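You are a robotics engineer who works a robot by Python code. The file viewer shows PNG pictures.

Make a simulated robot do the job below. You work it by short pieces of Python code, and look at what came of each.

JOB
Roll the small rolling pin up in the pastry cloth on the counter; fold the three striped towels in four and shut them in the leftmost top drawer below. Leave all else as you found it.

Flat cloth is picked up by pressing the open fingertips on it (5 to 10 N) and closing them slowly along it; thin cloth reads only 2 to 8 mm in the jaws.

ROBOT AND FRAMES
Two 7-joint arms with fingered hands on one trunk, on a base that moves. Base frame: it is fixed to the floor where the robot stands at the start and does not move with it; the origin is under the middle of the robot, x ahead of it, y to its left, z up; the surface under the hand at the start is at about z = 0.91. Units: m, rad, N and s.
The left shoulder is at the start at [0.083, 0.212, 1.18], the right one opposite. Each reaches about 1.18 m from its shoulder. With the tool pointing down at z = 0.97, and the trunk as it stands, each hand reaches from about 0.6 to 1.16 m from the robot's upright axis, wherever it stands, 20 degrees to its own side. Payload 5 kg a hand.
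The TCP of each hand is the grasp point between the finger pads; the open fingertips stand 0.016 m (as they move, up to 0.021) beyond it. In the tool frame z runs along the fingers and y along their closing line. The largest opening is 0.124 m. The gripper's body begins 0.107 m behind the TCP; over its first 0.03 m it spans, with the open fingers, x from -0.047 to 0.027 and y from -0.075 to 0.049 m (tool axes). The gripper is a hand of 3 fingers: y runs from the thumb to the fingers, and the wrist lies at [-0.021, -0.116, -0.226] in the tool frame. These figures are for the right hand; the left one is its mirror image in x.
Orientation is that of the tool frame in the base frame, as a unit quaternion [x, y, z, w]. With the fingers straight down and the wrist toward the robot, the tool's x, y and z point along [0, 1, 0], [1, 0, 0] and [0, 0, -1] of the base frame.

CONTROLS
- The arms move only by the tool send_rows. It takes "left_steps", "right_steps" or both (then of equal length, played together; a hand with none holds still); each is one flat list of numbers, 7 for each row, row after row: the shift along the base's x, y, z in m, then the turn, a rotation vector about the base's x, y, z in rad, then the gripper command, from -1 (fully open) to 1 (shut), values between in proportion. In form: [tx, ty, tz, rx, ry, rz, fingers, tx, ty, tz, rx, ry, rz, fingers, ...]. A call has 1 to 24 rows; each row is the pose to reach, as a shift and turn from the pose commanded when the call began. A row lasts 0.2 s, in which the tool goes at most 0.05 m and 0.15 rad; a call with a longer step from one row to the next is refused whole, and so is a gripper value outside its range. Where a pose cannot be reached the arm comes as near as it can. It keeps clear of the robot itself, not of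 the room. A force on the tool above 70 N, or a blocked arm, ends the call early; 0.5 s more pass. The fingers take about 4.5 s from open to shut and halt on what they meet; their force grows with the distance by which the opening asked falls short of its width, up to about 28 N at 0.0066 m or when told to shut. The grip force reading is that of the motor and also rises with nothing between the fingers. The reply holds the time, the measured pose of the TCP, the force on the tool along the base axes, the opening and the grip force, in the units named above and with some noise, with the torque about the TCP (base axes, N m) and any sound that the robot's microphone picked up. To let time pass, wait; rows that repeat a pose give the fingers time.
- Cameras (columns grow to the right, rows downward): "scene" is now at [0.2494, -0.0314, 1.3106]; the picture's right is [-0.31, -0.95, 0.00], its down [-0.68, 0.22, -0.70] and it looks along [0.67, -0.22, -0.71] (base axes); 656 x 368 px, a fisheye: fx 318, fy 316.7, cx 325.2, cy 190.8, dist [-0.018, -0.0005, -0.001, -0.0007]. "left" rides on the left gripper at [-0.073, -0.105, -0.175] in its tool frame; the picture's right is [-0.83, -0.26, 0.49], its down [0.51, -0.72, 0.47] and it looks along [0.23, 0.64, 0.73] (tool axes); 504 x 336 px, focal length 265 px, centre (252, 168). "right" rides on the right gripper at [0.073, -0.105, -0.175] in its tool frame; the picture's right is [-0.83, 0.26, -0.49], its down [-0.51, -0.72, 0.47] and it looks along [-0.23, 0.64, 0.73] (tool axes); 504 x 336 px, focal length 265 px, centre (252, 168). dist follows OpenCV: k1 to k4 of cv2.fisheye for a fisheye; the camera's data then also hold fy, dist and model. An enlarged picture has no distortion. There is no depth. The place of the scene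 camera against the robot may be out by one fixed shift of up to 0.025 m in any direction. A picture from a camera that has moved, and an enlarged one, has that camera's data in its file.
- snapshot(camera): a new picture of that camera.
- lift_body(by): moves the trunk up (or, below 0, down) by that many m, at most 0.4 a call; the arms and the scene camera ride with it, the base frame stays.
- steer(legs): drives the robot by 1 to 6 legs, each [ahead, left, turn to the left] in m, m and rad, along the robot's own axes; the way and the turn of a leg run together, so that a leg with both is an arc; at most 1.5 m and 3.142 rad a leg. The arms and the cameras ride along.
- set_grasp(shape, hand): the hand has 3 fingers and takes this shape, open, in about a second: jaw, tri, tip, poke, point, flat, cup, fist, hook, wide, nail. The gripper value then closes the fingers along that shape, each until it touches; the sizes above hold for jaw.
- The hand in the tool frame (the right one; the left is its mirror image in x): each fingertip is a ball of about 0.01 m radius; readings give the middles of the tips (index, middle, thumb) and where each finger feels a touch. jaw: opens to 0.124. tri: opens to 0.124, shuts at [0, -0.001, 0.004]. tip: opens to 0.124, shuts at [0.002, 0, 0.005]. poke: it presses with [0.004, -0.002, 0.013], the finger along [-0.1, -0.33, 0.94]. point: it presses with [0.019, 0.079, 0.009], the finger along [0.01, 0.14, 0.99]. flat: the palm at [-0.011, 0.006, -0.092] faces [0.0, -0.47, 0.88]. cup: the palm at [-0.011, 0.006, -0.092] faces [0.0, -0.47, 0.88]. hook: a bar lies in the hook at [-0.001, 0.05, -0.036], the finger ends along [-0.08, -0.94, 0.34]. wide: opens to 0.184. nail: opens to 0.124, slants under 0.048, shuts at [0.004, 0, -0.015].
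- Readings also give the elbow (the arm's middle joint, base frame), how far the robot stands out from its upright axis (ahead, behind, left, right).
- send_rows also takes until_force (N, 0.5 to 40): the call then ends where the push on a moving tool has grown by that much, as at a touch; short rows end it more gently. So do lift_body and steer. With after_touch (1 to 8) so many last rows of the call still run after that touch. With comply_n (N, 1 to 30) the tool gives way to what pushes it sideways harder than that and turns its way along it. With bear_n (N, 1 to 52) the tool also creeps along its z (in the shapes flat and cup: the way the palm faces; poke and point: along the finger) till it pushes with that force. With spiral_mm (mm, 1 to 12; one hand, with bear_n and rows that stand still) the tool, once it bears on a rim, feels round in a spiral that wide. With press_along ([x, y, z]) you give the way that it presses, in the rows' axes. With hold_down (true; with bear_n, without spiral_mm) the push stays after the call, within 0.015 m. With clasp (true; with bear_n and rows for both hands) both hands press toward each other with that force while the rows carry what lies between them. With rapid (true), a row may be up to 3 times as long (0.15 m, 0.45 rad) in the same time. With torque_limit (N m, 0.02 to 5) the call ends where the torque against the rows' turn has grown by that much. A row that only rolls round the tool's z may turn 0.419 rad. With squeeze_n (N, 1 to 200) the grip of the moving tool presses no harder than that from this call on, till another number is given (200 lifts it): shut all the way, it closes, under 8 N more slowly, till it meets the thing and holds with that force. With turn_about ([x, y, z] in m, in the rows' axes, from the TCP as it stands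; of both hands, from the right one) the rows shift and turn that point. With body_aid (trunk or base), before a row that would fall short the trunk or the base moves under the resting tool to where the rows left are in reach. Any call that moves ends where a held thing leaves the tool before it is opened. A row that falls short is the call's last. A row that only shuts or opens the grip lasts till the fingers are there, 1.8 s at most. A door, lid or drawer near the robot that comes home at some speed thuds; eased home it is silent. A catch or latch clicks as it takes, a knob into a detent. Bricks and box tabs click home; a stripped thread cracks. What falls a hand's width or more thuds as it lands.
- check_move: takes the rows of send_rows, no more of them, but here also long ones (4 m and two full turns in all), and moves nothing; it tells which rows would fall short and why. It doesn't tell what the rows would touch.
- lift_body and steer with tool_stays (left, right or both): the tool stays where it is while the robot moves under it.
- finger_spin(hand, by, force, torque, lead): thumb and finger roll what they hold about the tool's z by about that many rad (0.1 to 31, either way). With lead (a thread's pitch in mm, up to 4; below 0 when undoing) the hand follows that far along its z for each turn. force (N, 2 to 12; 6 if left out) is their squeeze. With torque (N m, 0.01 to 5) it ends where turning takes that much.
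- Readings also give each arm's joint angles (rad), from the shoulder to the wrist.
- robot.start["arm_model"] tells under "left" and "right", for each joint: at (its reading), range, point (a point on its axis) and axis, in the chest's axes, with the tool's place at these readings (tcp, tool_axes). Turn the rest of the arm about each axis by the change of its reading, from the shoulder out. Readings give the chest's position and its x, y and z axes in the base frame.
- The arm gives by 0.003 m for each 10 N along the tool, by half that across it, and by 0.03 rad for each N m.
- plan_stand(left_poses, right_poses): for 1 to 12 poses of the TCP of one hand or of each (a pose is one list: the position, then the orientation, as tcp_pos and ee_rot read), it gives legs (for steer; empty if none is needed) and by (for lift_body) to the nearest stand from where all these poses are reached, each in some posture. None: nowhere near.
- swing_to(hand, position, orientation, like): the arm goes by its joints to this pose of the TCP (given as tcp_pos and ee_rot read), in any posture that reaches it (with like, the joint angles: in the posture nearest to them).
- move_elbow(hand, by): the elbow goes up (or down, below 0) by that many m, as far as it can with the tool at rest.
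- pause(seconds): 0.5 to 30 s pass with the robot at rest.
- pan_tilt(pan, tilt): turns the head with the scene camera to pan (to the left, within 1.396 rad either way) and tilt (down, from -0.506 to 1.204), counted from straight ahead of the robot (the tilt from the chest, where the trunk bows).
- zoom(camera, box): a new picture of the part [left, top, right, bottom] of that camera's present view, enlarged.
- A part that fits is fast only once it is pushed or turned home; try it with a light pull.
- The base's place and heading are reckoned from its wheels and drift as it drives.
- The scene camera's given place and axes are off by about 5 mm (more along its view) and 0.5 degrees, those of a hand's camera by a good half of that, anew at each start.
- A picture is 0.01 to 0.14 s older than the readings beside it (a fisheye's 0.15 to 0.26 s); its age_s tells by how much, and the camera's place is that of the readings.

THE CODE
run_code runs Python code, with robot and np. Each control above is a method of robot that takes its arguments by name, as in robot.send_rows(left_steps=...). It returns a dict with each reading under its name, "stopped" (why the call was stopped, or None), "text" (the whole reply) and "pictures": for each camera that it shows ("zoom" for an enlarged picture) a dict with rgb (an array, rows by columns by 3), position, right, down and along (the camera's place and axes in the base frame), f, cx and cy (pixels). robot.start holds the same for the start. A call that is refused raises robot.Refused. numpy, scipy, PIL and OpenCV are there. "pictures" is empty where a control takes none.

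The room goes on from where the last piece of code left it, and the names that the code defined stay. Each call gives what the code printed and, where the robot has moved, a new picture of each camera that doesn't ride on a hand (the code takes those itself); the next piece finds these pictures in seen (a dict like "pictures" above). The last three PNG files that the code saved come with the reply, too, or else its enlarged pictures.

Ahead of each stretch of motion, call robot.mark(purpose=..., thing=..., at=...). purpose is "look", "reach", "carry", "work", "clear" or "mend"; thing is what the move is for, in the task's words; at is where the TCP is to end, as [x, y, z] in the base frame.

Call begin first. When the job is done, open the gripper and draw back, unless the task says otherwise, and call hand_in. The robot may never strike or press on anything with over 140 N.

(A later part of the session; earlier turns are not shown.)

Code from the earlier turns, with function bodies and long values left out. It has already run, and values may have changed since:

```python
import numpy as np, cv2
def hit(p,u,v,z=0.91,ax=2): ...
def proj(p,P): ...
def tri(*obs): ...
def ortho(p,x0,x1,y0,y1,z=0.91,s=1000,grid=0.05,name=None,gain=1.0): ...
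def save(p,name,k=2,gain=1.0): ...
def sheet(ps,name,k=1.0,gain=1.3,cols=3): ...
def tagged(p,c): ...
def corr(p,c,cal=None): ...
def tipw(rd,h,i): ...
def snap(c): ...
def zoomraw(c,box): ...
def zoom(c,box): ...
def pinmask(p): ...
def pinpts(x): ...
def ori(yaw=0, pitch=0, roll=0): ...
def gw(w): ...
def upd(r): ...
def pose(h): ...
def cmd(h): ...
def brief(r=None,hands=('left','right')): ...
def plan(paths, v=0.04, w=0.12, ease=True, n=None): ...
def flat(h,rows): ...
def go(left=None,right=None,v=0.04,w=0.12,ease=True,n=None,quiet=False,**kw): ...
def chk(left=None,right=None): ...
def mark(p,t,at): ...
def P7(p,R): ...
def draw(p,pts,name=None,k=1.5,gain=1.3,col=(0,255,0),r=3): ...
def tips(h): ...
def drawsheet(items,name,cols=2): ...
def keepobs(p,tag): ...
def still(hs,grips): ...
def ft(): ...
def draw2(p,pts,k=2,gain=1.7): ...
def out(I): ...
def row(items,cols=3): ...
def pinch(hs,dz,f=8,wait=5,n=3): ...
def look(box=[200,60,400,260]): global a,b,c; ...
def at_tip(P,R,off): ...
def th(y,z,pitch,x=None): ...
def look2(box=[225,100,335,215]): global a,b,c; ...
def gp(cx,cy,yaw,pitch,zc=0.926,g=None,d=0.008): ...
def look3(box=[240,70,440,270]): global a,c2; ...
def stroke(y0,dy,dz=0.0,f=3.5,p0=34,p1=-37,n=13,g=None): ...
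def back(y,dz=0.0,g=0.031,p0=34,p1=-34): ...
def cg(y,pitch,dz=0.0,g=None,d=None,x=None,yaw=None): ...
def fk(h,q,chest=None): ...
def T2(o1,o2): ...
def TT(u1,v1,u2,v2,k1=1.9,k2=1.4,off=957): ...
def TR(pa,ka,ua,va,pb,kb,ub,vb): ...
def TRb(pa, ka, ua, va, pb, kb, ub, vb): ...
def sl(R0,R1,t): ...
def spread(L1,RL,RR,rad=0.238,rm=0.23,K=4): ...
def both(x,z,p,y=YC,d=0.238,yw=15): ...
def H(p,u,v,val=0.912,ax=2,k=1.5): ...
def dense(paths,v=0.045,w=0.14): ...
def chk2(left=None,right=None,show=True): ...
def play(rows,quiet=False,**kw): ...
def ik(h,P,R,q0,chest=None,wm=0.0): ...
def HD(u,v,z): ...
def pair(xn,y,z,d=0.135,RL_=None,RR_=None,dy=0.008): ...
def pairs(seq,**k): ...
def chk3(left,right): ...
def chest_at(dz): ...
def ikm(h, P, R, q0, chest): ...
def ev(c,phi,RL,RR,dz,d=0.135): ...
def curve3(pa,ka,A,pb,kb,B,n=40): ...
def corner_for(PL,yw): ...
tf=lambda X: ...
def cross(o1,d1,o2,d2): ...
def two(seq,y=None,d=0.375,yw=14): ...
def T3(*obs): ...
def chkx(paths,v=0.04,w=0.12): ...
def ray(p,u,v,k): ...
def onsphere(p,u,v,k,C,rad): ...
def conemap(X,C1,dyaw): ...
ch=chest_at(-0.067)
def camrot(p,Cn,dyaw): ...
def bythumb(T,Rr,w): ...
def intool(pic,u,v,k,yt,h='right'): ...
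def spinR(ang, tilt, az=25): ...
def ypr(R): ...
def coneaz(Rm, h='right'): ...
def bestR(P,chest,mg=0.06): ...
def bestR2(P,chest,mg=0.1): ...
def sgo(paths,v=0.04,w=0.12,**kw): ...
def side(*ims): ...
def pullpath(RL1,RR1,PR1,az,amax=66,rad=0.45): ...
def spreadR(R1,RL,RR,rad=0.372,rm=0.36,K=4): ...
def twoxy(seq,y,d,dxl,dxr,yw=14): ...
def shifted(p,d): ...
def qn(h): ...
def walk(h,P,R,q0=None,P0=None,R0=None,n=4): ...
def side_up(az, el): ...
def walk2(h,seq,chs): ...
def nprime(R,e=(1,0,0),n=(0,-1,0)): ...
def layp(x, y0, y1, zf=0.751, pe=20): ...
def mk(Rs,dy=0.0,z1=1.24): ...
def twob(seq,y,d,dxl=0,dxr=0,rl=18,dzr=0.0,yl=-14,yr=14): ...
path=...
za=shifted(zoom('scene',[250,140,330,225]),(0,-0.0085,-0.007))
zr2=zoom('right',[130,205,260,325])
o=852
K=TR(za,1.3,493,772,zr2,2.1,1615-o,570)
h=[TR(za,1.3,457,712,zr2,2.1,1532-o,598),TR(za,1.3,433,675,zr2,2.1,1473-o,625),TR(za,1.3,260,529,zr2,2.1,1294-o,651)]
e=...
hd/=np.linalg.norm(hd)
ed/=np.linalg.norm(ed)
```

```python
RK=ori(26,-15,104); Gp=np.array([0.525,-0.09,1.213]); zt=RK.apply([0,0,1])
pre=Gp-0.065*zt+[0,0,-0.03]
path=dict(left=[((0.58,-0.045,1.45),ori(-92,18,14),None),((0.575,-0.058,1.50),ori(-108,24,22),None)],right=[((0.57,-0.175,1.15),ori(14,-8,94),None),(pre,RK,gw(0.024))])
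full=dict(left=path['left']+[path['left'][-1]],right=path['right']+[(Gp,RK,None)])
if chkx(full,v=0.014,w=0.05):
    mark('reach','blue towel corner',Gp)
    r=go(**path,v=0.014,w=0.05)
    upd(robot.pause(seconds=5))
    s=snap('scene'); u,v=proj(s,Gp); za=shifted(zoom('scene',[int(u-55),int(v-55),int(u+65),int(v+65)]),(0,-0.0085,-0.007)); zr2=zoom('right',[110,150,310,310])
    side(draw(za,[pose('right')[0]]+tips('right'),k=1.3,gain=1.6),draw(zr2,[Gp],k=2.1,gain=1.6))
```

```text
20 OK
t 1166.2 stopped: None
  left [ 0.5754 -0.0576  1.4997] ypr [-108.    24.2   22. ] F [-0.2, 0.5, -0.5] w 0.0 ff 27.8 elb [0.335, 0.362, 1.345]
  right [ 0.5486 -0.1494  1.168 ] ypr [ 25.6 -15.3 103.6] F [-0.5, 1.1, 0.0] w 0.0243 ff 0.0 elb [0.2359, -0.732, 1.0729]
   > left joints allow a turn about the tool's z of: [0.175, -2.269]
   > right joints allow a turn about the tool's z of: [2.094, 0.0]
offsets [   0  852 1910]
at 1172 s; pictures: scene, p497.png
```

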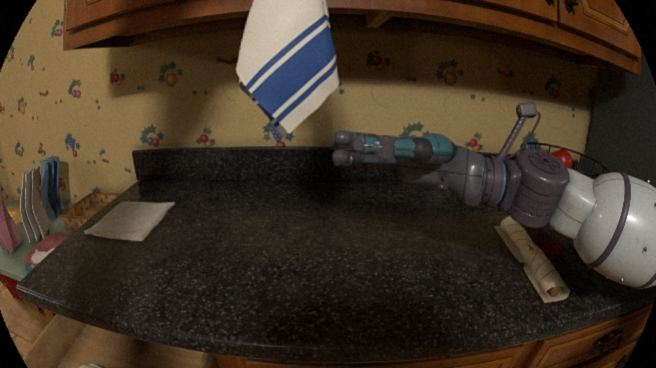

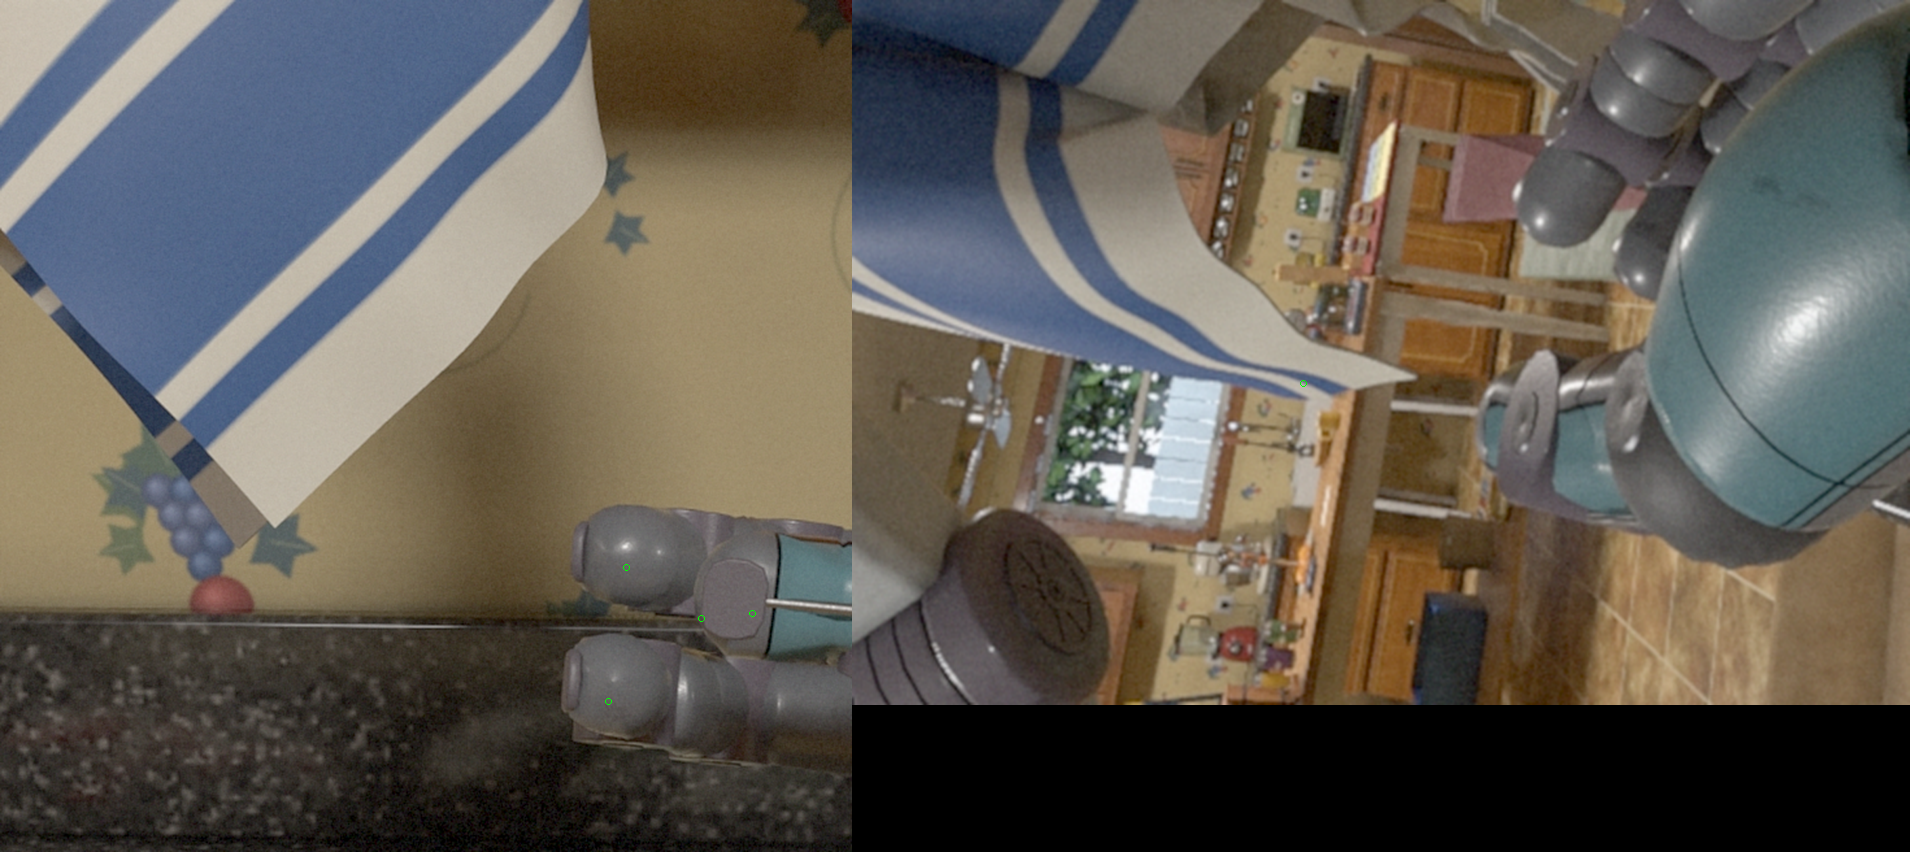

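```python
o=852
K=TR(za,1.3,276,527,zr2,2.1,1417-o,376); print(K)
h=[TR(za,1.3,206,449,zr2,2.1,1350-o,389),TR(za,1.3,157,397,zr2,2.1,1312-o,399)]; print(h)
e=curve3(za,1.3,[(360,445),(470,345),(530,268),(605,180)],zr2,2.1,[(1417-o,376),(1310-o,340),(1260-o,292),(1205-o,245),(1178-o,185),(1160-o,120)])
hd=h[1][0]-K[0]; hd/=np.linalg.norm(hd); ed=e[0][0]-K[0]; ed/=np.linalg.norm(ed); print(hd,ed,RK.inv().apply(hd),RK.inv().apply(ed))
G=K[0]+0.017*hd+0.021*ed-0.003*zt; print(G)
```

```text
(array([ 0.5289, -0.0777,  1.1878]), array([0.0007, 0.0007]))
[(array([ 0.5235, -0.0678,  1.2015]), array([0.0005, 0.0005])), (array([ 0.5198, -0.0612,  1.2098]), array([0.0008, 0.0008]))]
(360, 445) [ 0.532  -0.0913  1.2016] [0.0004 0.0004]
(470, 345) [ 0.5368 -0.109   1.2165] [0.0003 0.0003]
(530, 268) [ 0.5437 -0.1186  1.227 ] [0.0003 0.0003]
(605, 180) [ 0.5552 -0.1309  1.2401] [0.0001 0.0001]
[-0.3142  0.5696  0.7595] [ 0.158  -0.6931  0.7033] [ 0.5465 -0.2281  0.8058] [ 0.786  -0.3384 -0.5174]
[ 0.528  -0.0853  1.2148]
at 1172 s; pictures: none, as the robot has not moved
```

```python
G=np.array([0.529,-0.0845,1.2145])
path=dict(right=[(G-0.018*zt+[0,0,-0.018],RK,None),(G,RK,None)])
if chkx(path,v=0.014):
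    r=go(**path,v=0.014)
    za=shifted(zoom('scene',[int(u-55),int(v-55),int(u+65),int(v+65)]),(0,-0.0085,-0.007)); zr2=zoom('right',[110,150,310,310])
    side(draw(za,[pose('right')[0]]+tips('right'),k=1.3,gain=1.6),draw(zr2,[pose('right')[0]]+tips('right'),k=2.1,gain=1.6))
```

```text
7 OK
t 1175.7 stopped: None
  right [ 0.5286 -0.0851  1.214 ] ypr [ 26.3 -15.1 104. ] F [-0.3, 1.0, 0.1] w 0.0243 ff 0.1 elb [0.2781, -0.708, 1.099]
   > right joints allow a turn about the tool's z of: [2.269, -0.175]
offsets [   0  852 1910]
at 1176 s; pictures: scene, p498.png
```

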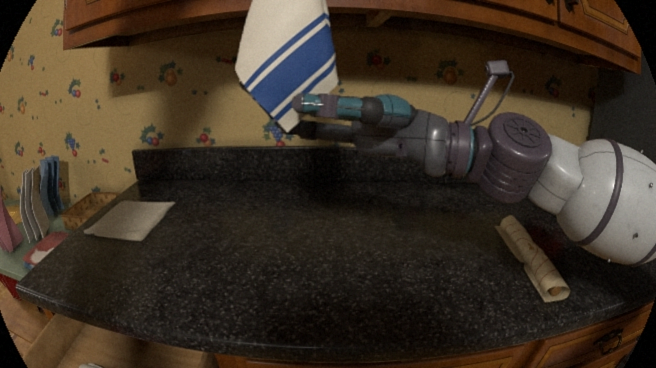

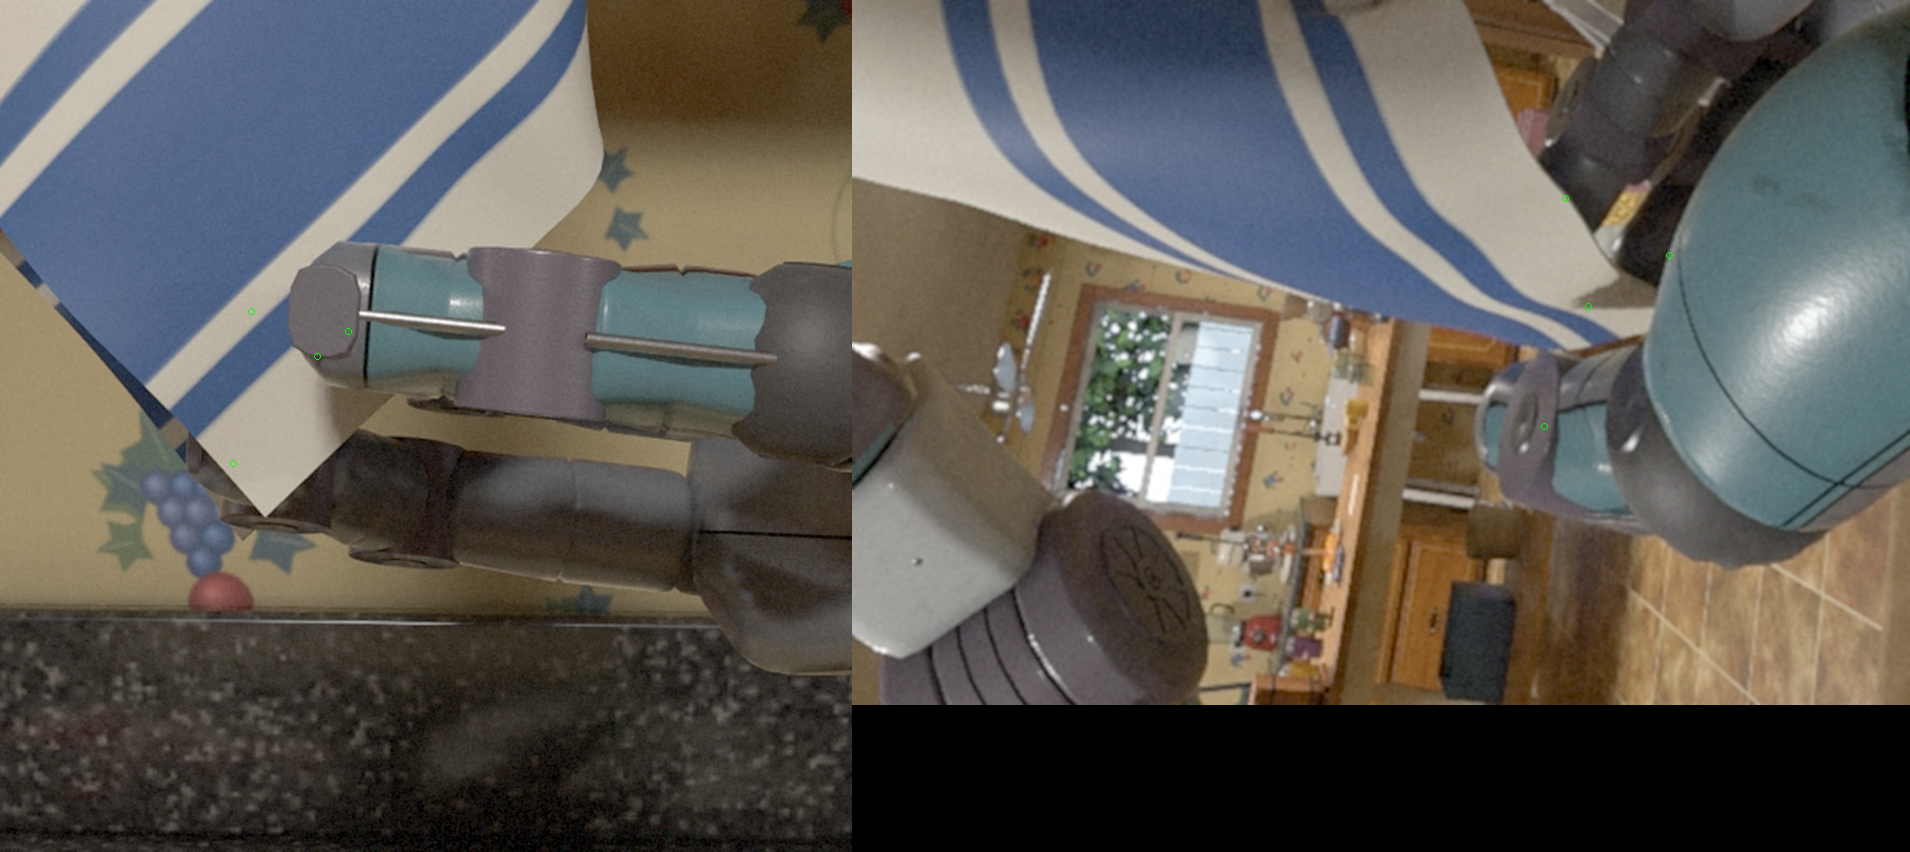

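```python
p,R=cmd('right'); r=play(dict(right=[(p,R,1.0)]*2))
Rp=[((0.56,-0.17,1.30),ori(25,-5,68)),((0.59,-0.18,1.42),ori(28,10,22)),((0.595,-0.14,1.49),ori(34,18,-8))]
Lp=[((0.57,0.02,1.46),ori(-88,20,10)),((0.545,0.06,1.35),ori(-52,12,-22)),((0.525,-0.045,1.255),ori(-22,3,-56))]
path=dict(left=[(p,R,None) for p,R in Lp],right=[(p,R,None) for p,R in Rp])
rows=plan(path,0.025,0.1); print([round(float(np.linalg.norm(np.array(a[0])-b[0])),3) for a,b in zip(rows['left'],rows['right'])])
if r['right_finger_force']>20 and chkx(path,v=0.025,w=0.1):
    mark('work','blue towel: hand over to the corner',Rp[-1][0])
    r=sgo(path,v=0.025,w=0.1)
    zs2=zoom('scene',[190,0,440,260])
    side(draw(zs2,[],k=1.2,gain=1.6),draw(snap('left'),[],k=1.15),draw(snap('right'),[],k=1.15))
```

```text
t 1177.9 stopped: None
  right [ 0.5287 -0.0852  1.2139] ypr [ 26.3 -15.1 104. ] F [-0.2, 1.0, 0.2] w 0.0 ff 28.2 elb [0.2781, -0.708, 1.099]
   > right joints allow a turn about the tool's z of: [2.269, -0.175]
[0.283, 0.277, 0.271, 0.266, 0.262, 0.259, 0.256, 0.251, 0.245, 0.238, 0.233, 0.23, 0.231, 0.235, 0.242, 0.25, 0.257, 0.26, 0.261, 0.259, 0.258, 0.257, 0.256, 0.258, 0.26, 0.263]
26 OK
t 1185.7 stopped: None
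  left [ 0.5255 -0.0447  1.2553] ypr [-22.    3.  -56.1] F [-0.3, 0.6, 0.4] w 0.0 ff 27.8 elb [0.2099, 0.5159, 1.2578]
  right [ 0.5946 -0.1396  1.4901] ypr [33.7 18.  -8. ] F [-0.1, 0.4, -0.5] w 0.0 ff 26.8 elb [0.2671, -0.5581, 1.424]
   > left joints allow a turn about the tool's z of: [2.269, -2.618]
   > right joints allow a turn about the tool's z of: [0.349, -0.524]
offsets [   0  787 1366 1945]
at 1186 s; pictures: scene, p499.png
```

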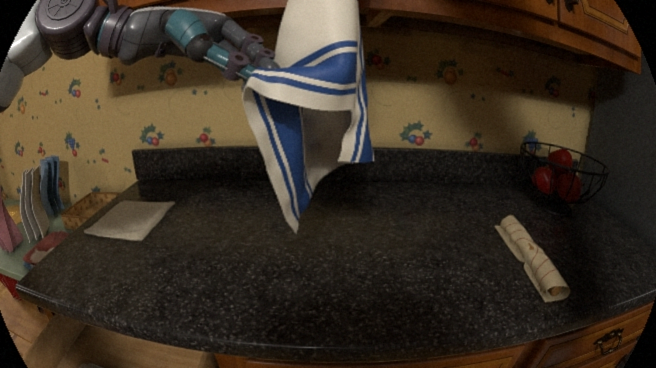

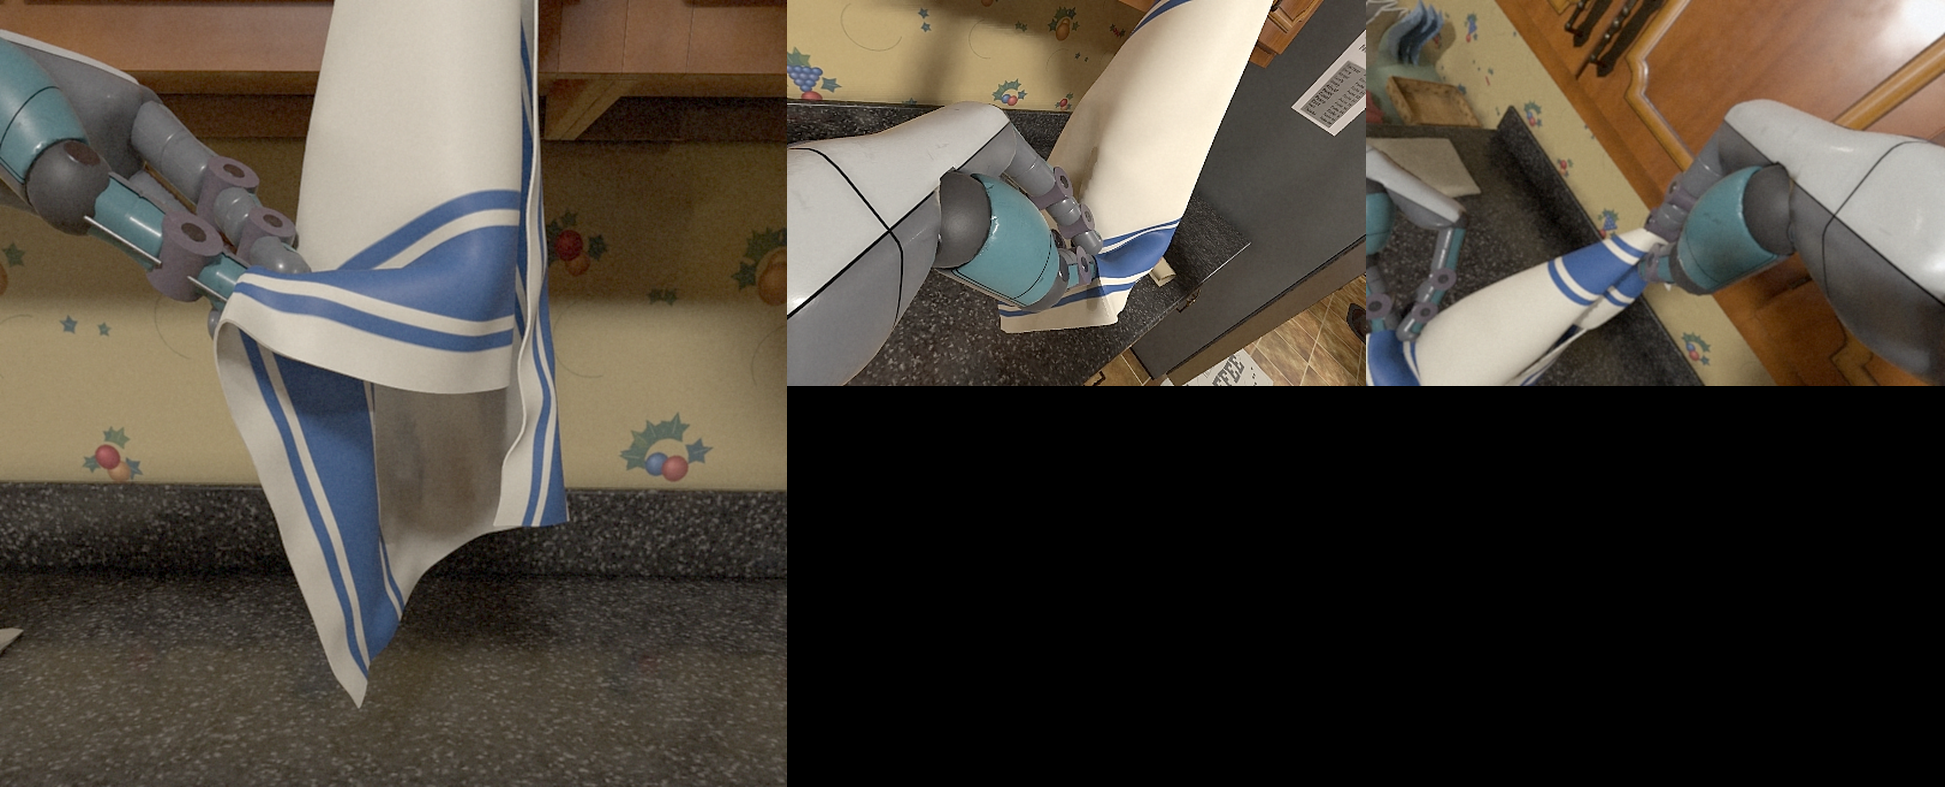

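```python
p,R=cmd('left')
path=dict(left=[(p+R.apply([0,0,-0.06]),R,None),((0.54,0.09,1.20),ori(-25,0,-70),gw(0.026)),((0.57,0.08,1.125),ori(-35,0,-76),None)],
          right=[((0.59,-0.135,1.49),ori(38,18,-14),None),((0.565,-0.115,1.49),ori(70,22,-28),None),((0.545,-0.10,1.49),ori(102,26,-36),None)])
if chkx(path,v=0.02,w=0.06):
    mark('clear','blue towel',(0.57,0.08,1.125))
    r=play(dict(left=[(p,R,gw(0.03))]*2),quiet=True)
    r=sgo(path,v=0.02,w=0.06)
    upd(robot.pause(seconds=5))
    zs2=zoom('scene',[190,20,440,280])
    side(draw(zs2,[],k=1.3,gain=1.6),draw(zoom('left',[190,110,490,330]),[],k=2.1,gain=1.1))
```

```text
24 OK
t 1195.0 stopped: None
  left [0.5702 0.0809 1.1248] ypr [-34.7  -0.2 -75.9] F [-0.3, 0.6, -0.2] w 0.0268 ff 0.0 elb [0.2149, 0.5408, 1.116]
  right [ 0.5452 -0.1002  1.4901] ypr [101.6  25.7 -36. ] F [-0.2, 0.3, -0.2] w 0.0 ff 27.4 elb [0.3319, -0.5989, 1.311]
   > left joints allow a turn about the tool's z of: [0.175, -2.269]
   > right joints allow a turn about the tool's z of: [2.269, -0.698]
offsets [   0  852 1910]
at 1200 s; pictures: scene, p500.png
```

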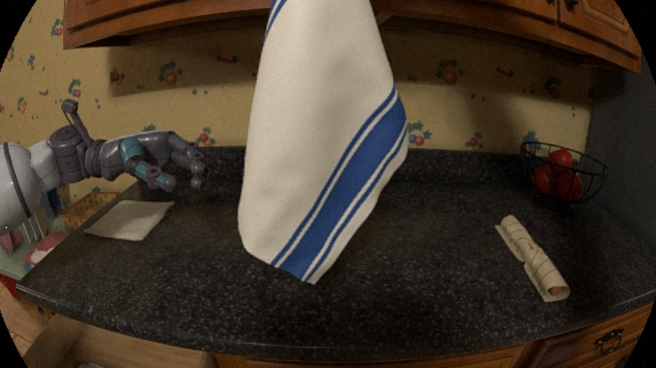

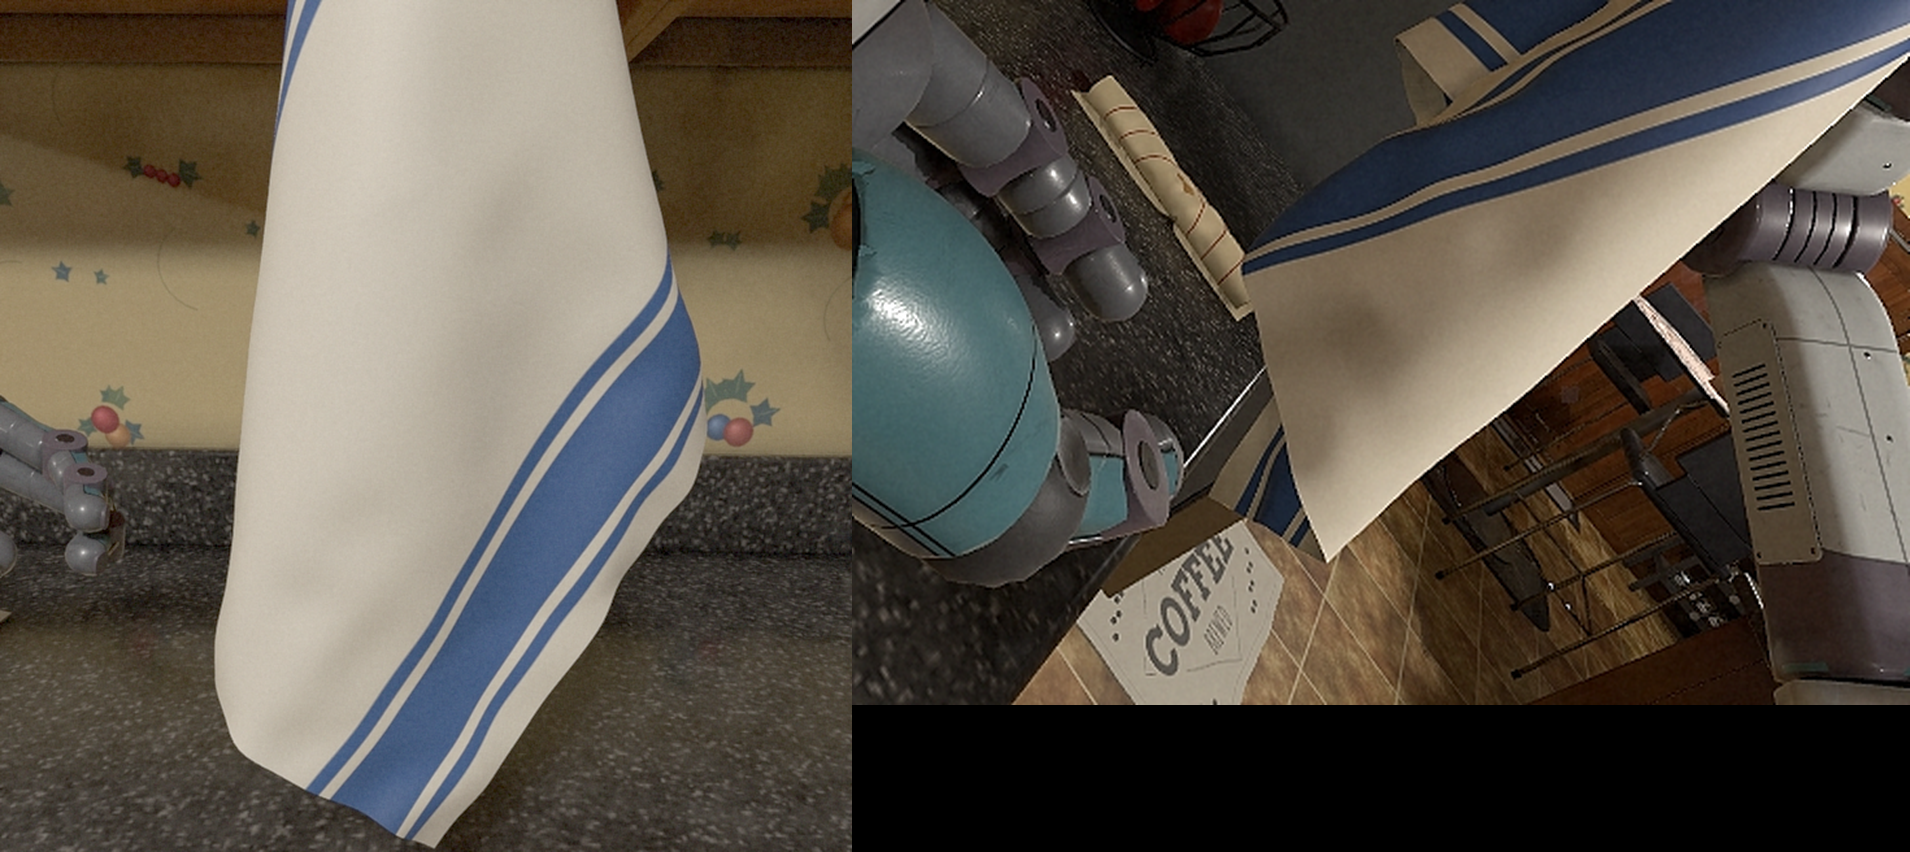

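```python
for P in [(0.58,-0.10,1.49),(0.64,-0.10,1.49)]:
  for yw,pt in [(102,26),(102,10),(120,20),(90,26)]:
    print(P,yw,pt,walk2('right',[(P,ori(yw,pt,rl)) for rl in (-50,-65,-80,-90)],ch))
print(qn('right'))
chkx(dict(right=[((0.60,-0.10,1.495),ori(102,26,-78),None)]),v=0.012,w=0.05)
```

```text
(0.58, -0.1, 1.49) 102 26 [(0.0, 0.23, 2), (0.0, 0.28, 2), (0.0, 0.31, 2), (0.0, 0.31, 2)]
(0.58, -0.1, 1.49) 102 10 [(0.0, 0.14, 2), (0.0, 0.22, 2), (0.0, 0.27, 2), (0.0, 0.3, 2)]
(0.58, -0.1, 1.49) 120 20 [(0.0, 0.15, 2), (0.0, 0.26, 2), (0.0, 0.33, 2), (0.0, 0.36, 2)]
(0.58, -0.1, 1.49) 90 26 [(0.0, 0.22, 2), (0.0, 0.25, 2), (0.0, 0.25, 2), (0.0, 0.24, 2)]
(0.64, -0.1, 1.49) 102 26 [(0.0, 0.17, 2), (0.0, 0.23, 2), (0.0, 0.26, 2), (0.0, 0.27, 2)]
(0.64, -0.1, 1.49) 102 10 [(0.0, 0.08, 2), (0.0, 0.16, 2), (0.0, 0.23, 2), (0.0, 0.25, 2)]
(0.64, -0.1, 1.49) 120 20 [(0.0, 0.08, 2), (0.0, 0.19, 2), (0.0, 0.27, 2), (0.0, 0.3, 2)]
(0.64, -0.1, 1.49) 90 26 [(0.0, 0.16, 2), (0.0, 0.2, 2), (0.0, 0.21, 2), (0.0, 0.2, 2)]
[-0.433  2.431  2.025  1.609  2.176 -1.044 -0.621]
17 OK
at 1200 s; pictures: scene
```

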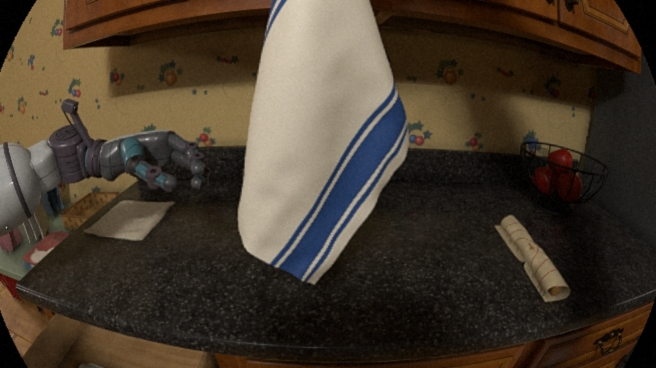

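```python
s=snap('scene'); l=snap('left'); r_=snap('right')
side(draw(s,[pose('right')[0],pose('left')[0]],k=1.3),draw(l,[],k=1.1),draw(r_,[],k=1.1))
brief()
```

```text
offsets [   0  852 1406 1960]
t 1200.1 stopped: None
  left [0.5701 0.0809 1.1248] ypr [-34.7  -0.2 -75.9] F [-0.3, 0.7, -0.3] w 0.0268 ff 0.1 elb [0.2149, 0.5408, 1.116]
  right [ 0.5451 -0.1002  1.4901] ypr [101.6  25.7 -36. ] F [-0.3, 0.3, -0.2] w 0.0 ff 28.1 elb [0.3319, -0.5989, 1.311]
at 1200 s; pictures: p501.png
```

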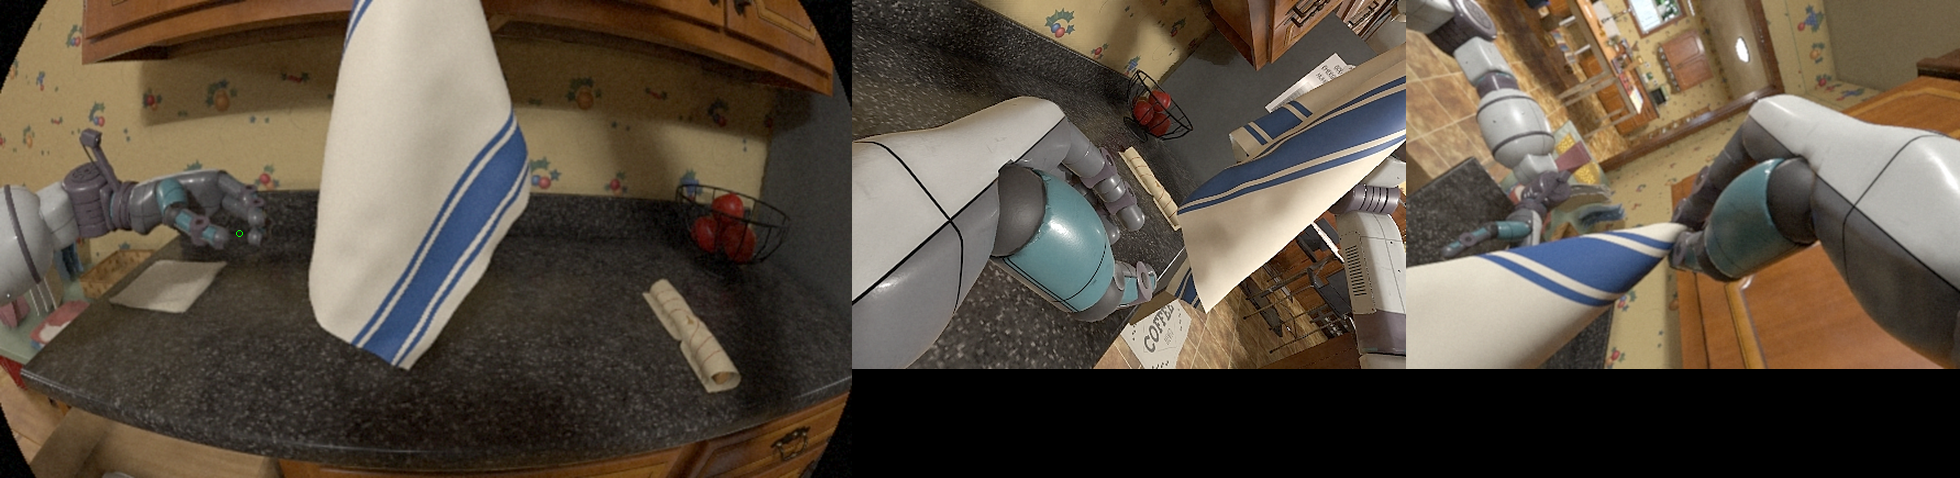

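```python
p=dict(right=[((0.60,-0.10,1.495),ori(102,26,-78),None)])
if chkx(p,0.012,0.05):
    mark('mend','blue striped towel',(0.60,-0.10,1.495))
    r=sgo(p,0.012,0.05)
    upd(robot.pause(seconds=4))
s=snap('scene'); l=snap('left'); r_=snap('right')
side(draw(s,[pose('right')[0],pose('left')[0]],k=1.3),draw(l,[],k=1.1),draw(r_,[],k=1.1))
brief()
```

```text
17 OK
t 1203.8 stopped: None
  right [ 0.5998 -0.1002  1.4948] ypr [101.9  26.1 -78.2] F [-0.8, 0.9, 0.0] w 0.0 ff 27.6 elb [0.2971, -0.646, 1.292]
   > right joints allow a turn about the tool's z of: [1.745, -1.571]
offsets [   0  852 1406 1960]
t 1207.8 stopped: None
  left [0.5703 0.0806 1.1246] ypr [-34.7  -0.2 -75.9] F [-0.2, 0.5, -0.2] w 0.0268 ff 0.0 elb [0.216, 0.541, 1.1111]
  right [ 0.5998 -0.1001  1.4947] ypr [102.   26.  -78.2] F [-0.8, 0.8, 0.0] w 0.0 ff 28.1 elb [0.2971, -0.646, 1.292]
at 1208 s; pictures: scene, p502.png
```

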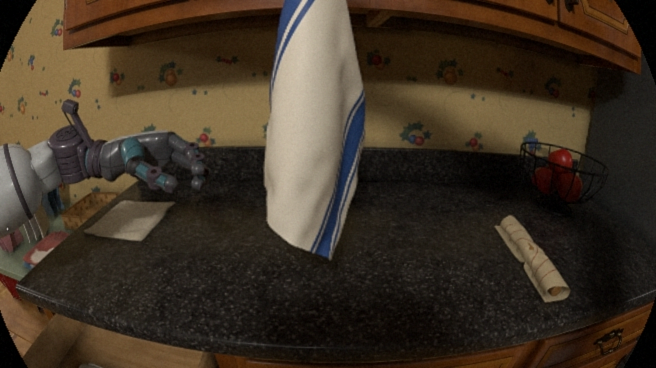

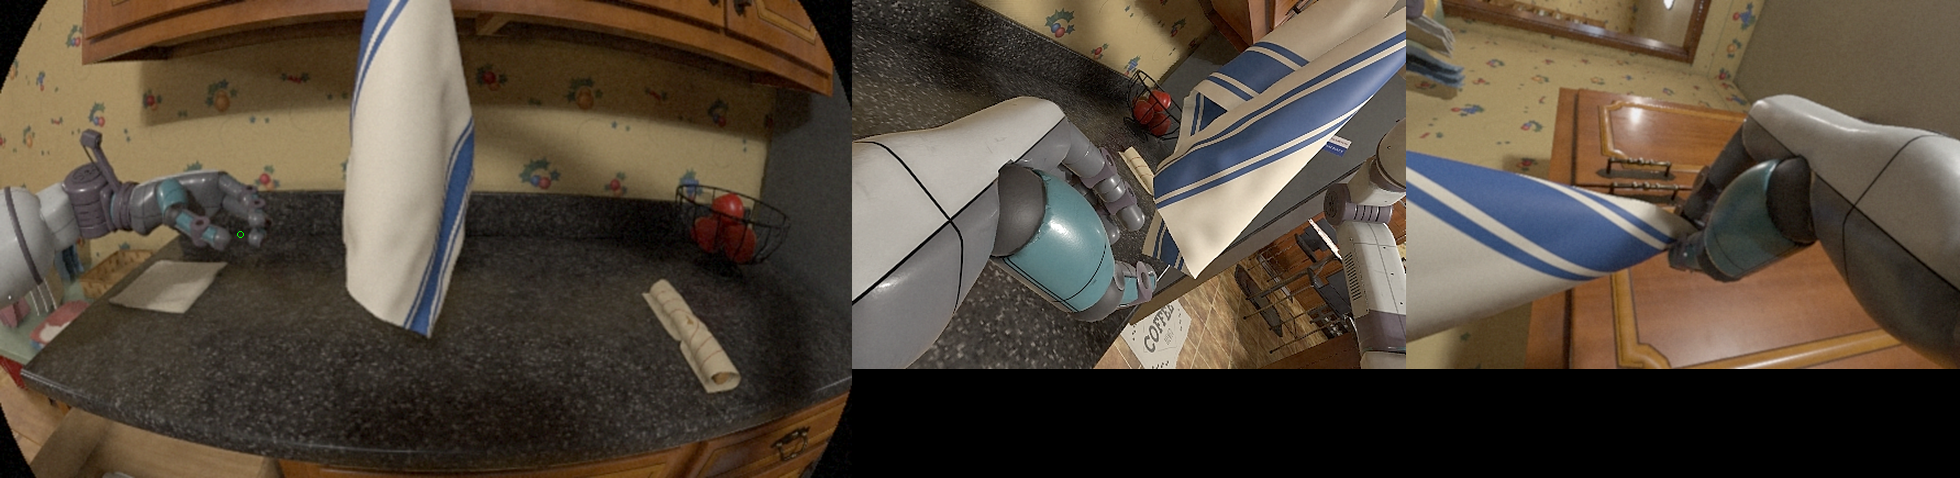

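```python
zs=zoom('scene',[220,0,420,280]); zl=zoom('left',[220,0,504,290])
print(zs['rgb'].shape,zl['rgb'].shape)
side(draw(zs,[],k=2,gain=1.5),draw(zl,[],k=2.2))
print(np.round(zl['position'],3),np.round(zs['position'],3))
```

```text
(656, 656, 3) (336, 504, 3)
offsets [   0 1312 2420]
[0.573 0.265 1.237] [ 0.198 -0.104  1.272]
at 1208 s; pictures: none, as the robot has not moved
```

```python
side(draw(zs,[],k=1.2,gain=1.5),draw(zl,[],k=2.3))
```

```text
offsets [   0  787 1946]
at 1208 s; pictures: p504.png
```

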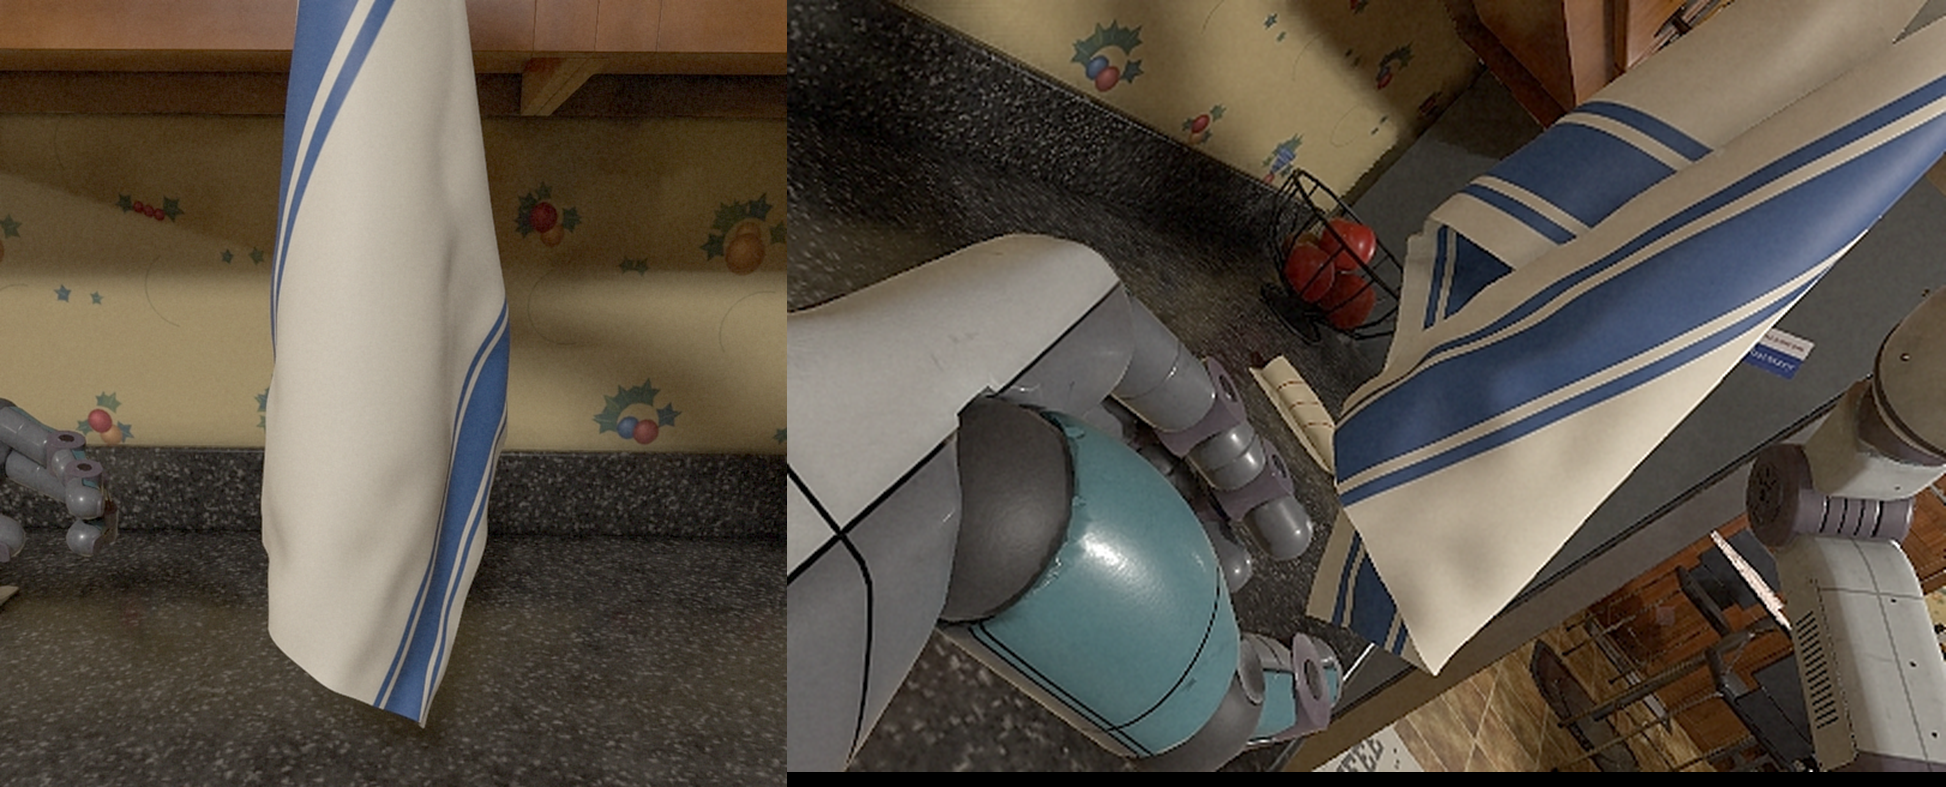

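```python
zs2=shifted(zs,(0,-0.0035,-0.003))
print('fold pt',TR(zs2,1.2,270,635,zl,2.3,650,675))
print('lowest',TR(zs2,1.2,425,725,zl,2.3,523,615))
print('stripe in',TR(zs2,1.2,266,548,zl,2.3,553,505))
A=pose('right')[0]
for uv in [(553,505),(551,470),(548,430),(552,415)]:
    print(uv,[H(zl,*uv,val=y,ax=1,k=2.3) for y in (-0.03,-0.06,-0.09,-0.12)])
zl2=zoom('left',[270,110,400,270]); 
side(draw(zl2,[],k=2.5),draw(zoom('scene',[240,140,340,270]),[],k=1.0,gain=1.6))
for yaw in (120,135,150,165,180):
    print(yaw,[walk2('right',[((x,y,1.495),ori((102+yaw)/2,26,-78)),((x,y,1.495),ori(yaw,26,-78))],ch)[-1] for x,y in ((0.6,-0.1),(0.55,-0.1),(0.55,-0.15),(0.6,-0.2))])
```

```text
fold pt (array([ 0.4985, -0.0467,  1.0954]), array([0.0038, 0.0038]))
lowest (array([ 0.5474, -0.1206,  1.0142]), array([0.0007, 0.0007]))
stripe in (array([ 0.5837, -0.0346,  1.1081]), array([0.0025, 0.0025]))
(553, 505) [array([ 0.5845, -0.03  ,  1.1125]), array([ 0.5858, -0.06  ,  1.0998]), array([ 0.587 , -0.09  ,  1.0871]), array([ 0.5882, -0.12  ,  1.0744])]
(551, 470) [array([ 0.5973, -0.03  ,  1.1221]), array([ 0.5998, -0.06  ,  1.1104]), array([ 0.6023, -0.09  ,  1.0987]), array([ 0.6048, -0.12  ,  1.087 ])]
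(548, 430) [array([ 0.6118, -0.03  ,  1.1327]), array([ 0.6158, -0.06  ,  1.1221]), array([ 0.6198, -0.09  ,  1.1114]), array([ 0.6238, -0.12  ,  1.1008])]
(552, 415) [array([ 0.6158, -0.03  ,  1.1385]), array([ 0.6202, -0.06  ,  1.1285]), array([ 0.6246, -0.09  ,  1.1184]), array([ 0.629 , -0.12  ,  1.1084])]
offsets [   0 1260 1916]
120 [(0.0, 0.31, 2), (0.0, 0.34, 2), (0.0, 0.37, 2), (0.0, 0.35, 3)]
135 [(0.0, 0.21, 2), (0.0, 0.27, 2), (0.0, 0.32, 2), (0.0, 0.28, 5)]
150 [(0.0, 0.07, 2), (0.0, 0.13, 2), (0.0, 0.14, 5), (0.0, 0.12, 5)]
165 [(0.012, 0.0, 2), (0.0, 0.01, 2), (0.0, 0.0, 5), (0.0, 0.0, 5)]
180 [(0.074, 0.0, 2), (0.055, 0.0, 2), (0.041, 0.0, 2), (0.047, 0.0, 2)]
at 1208 s; pictures: p505.png
```

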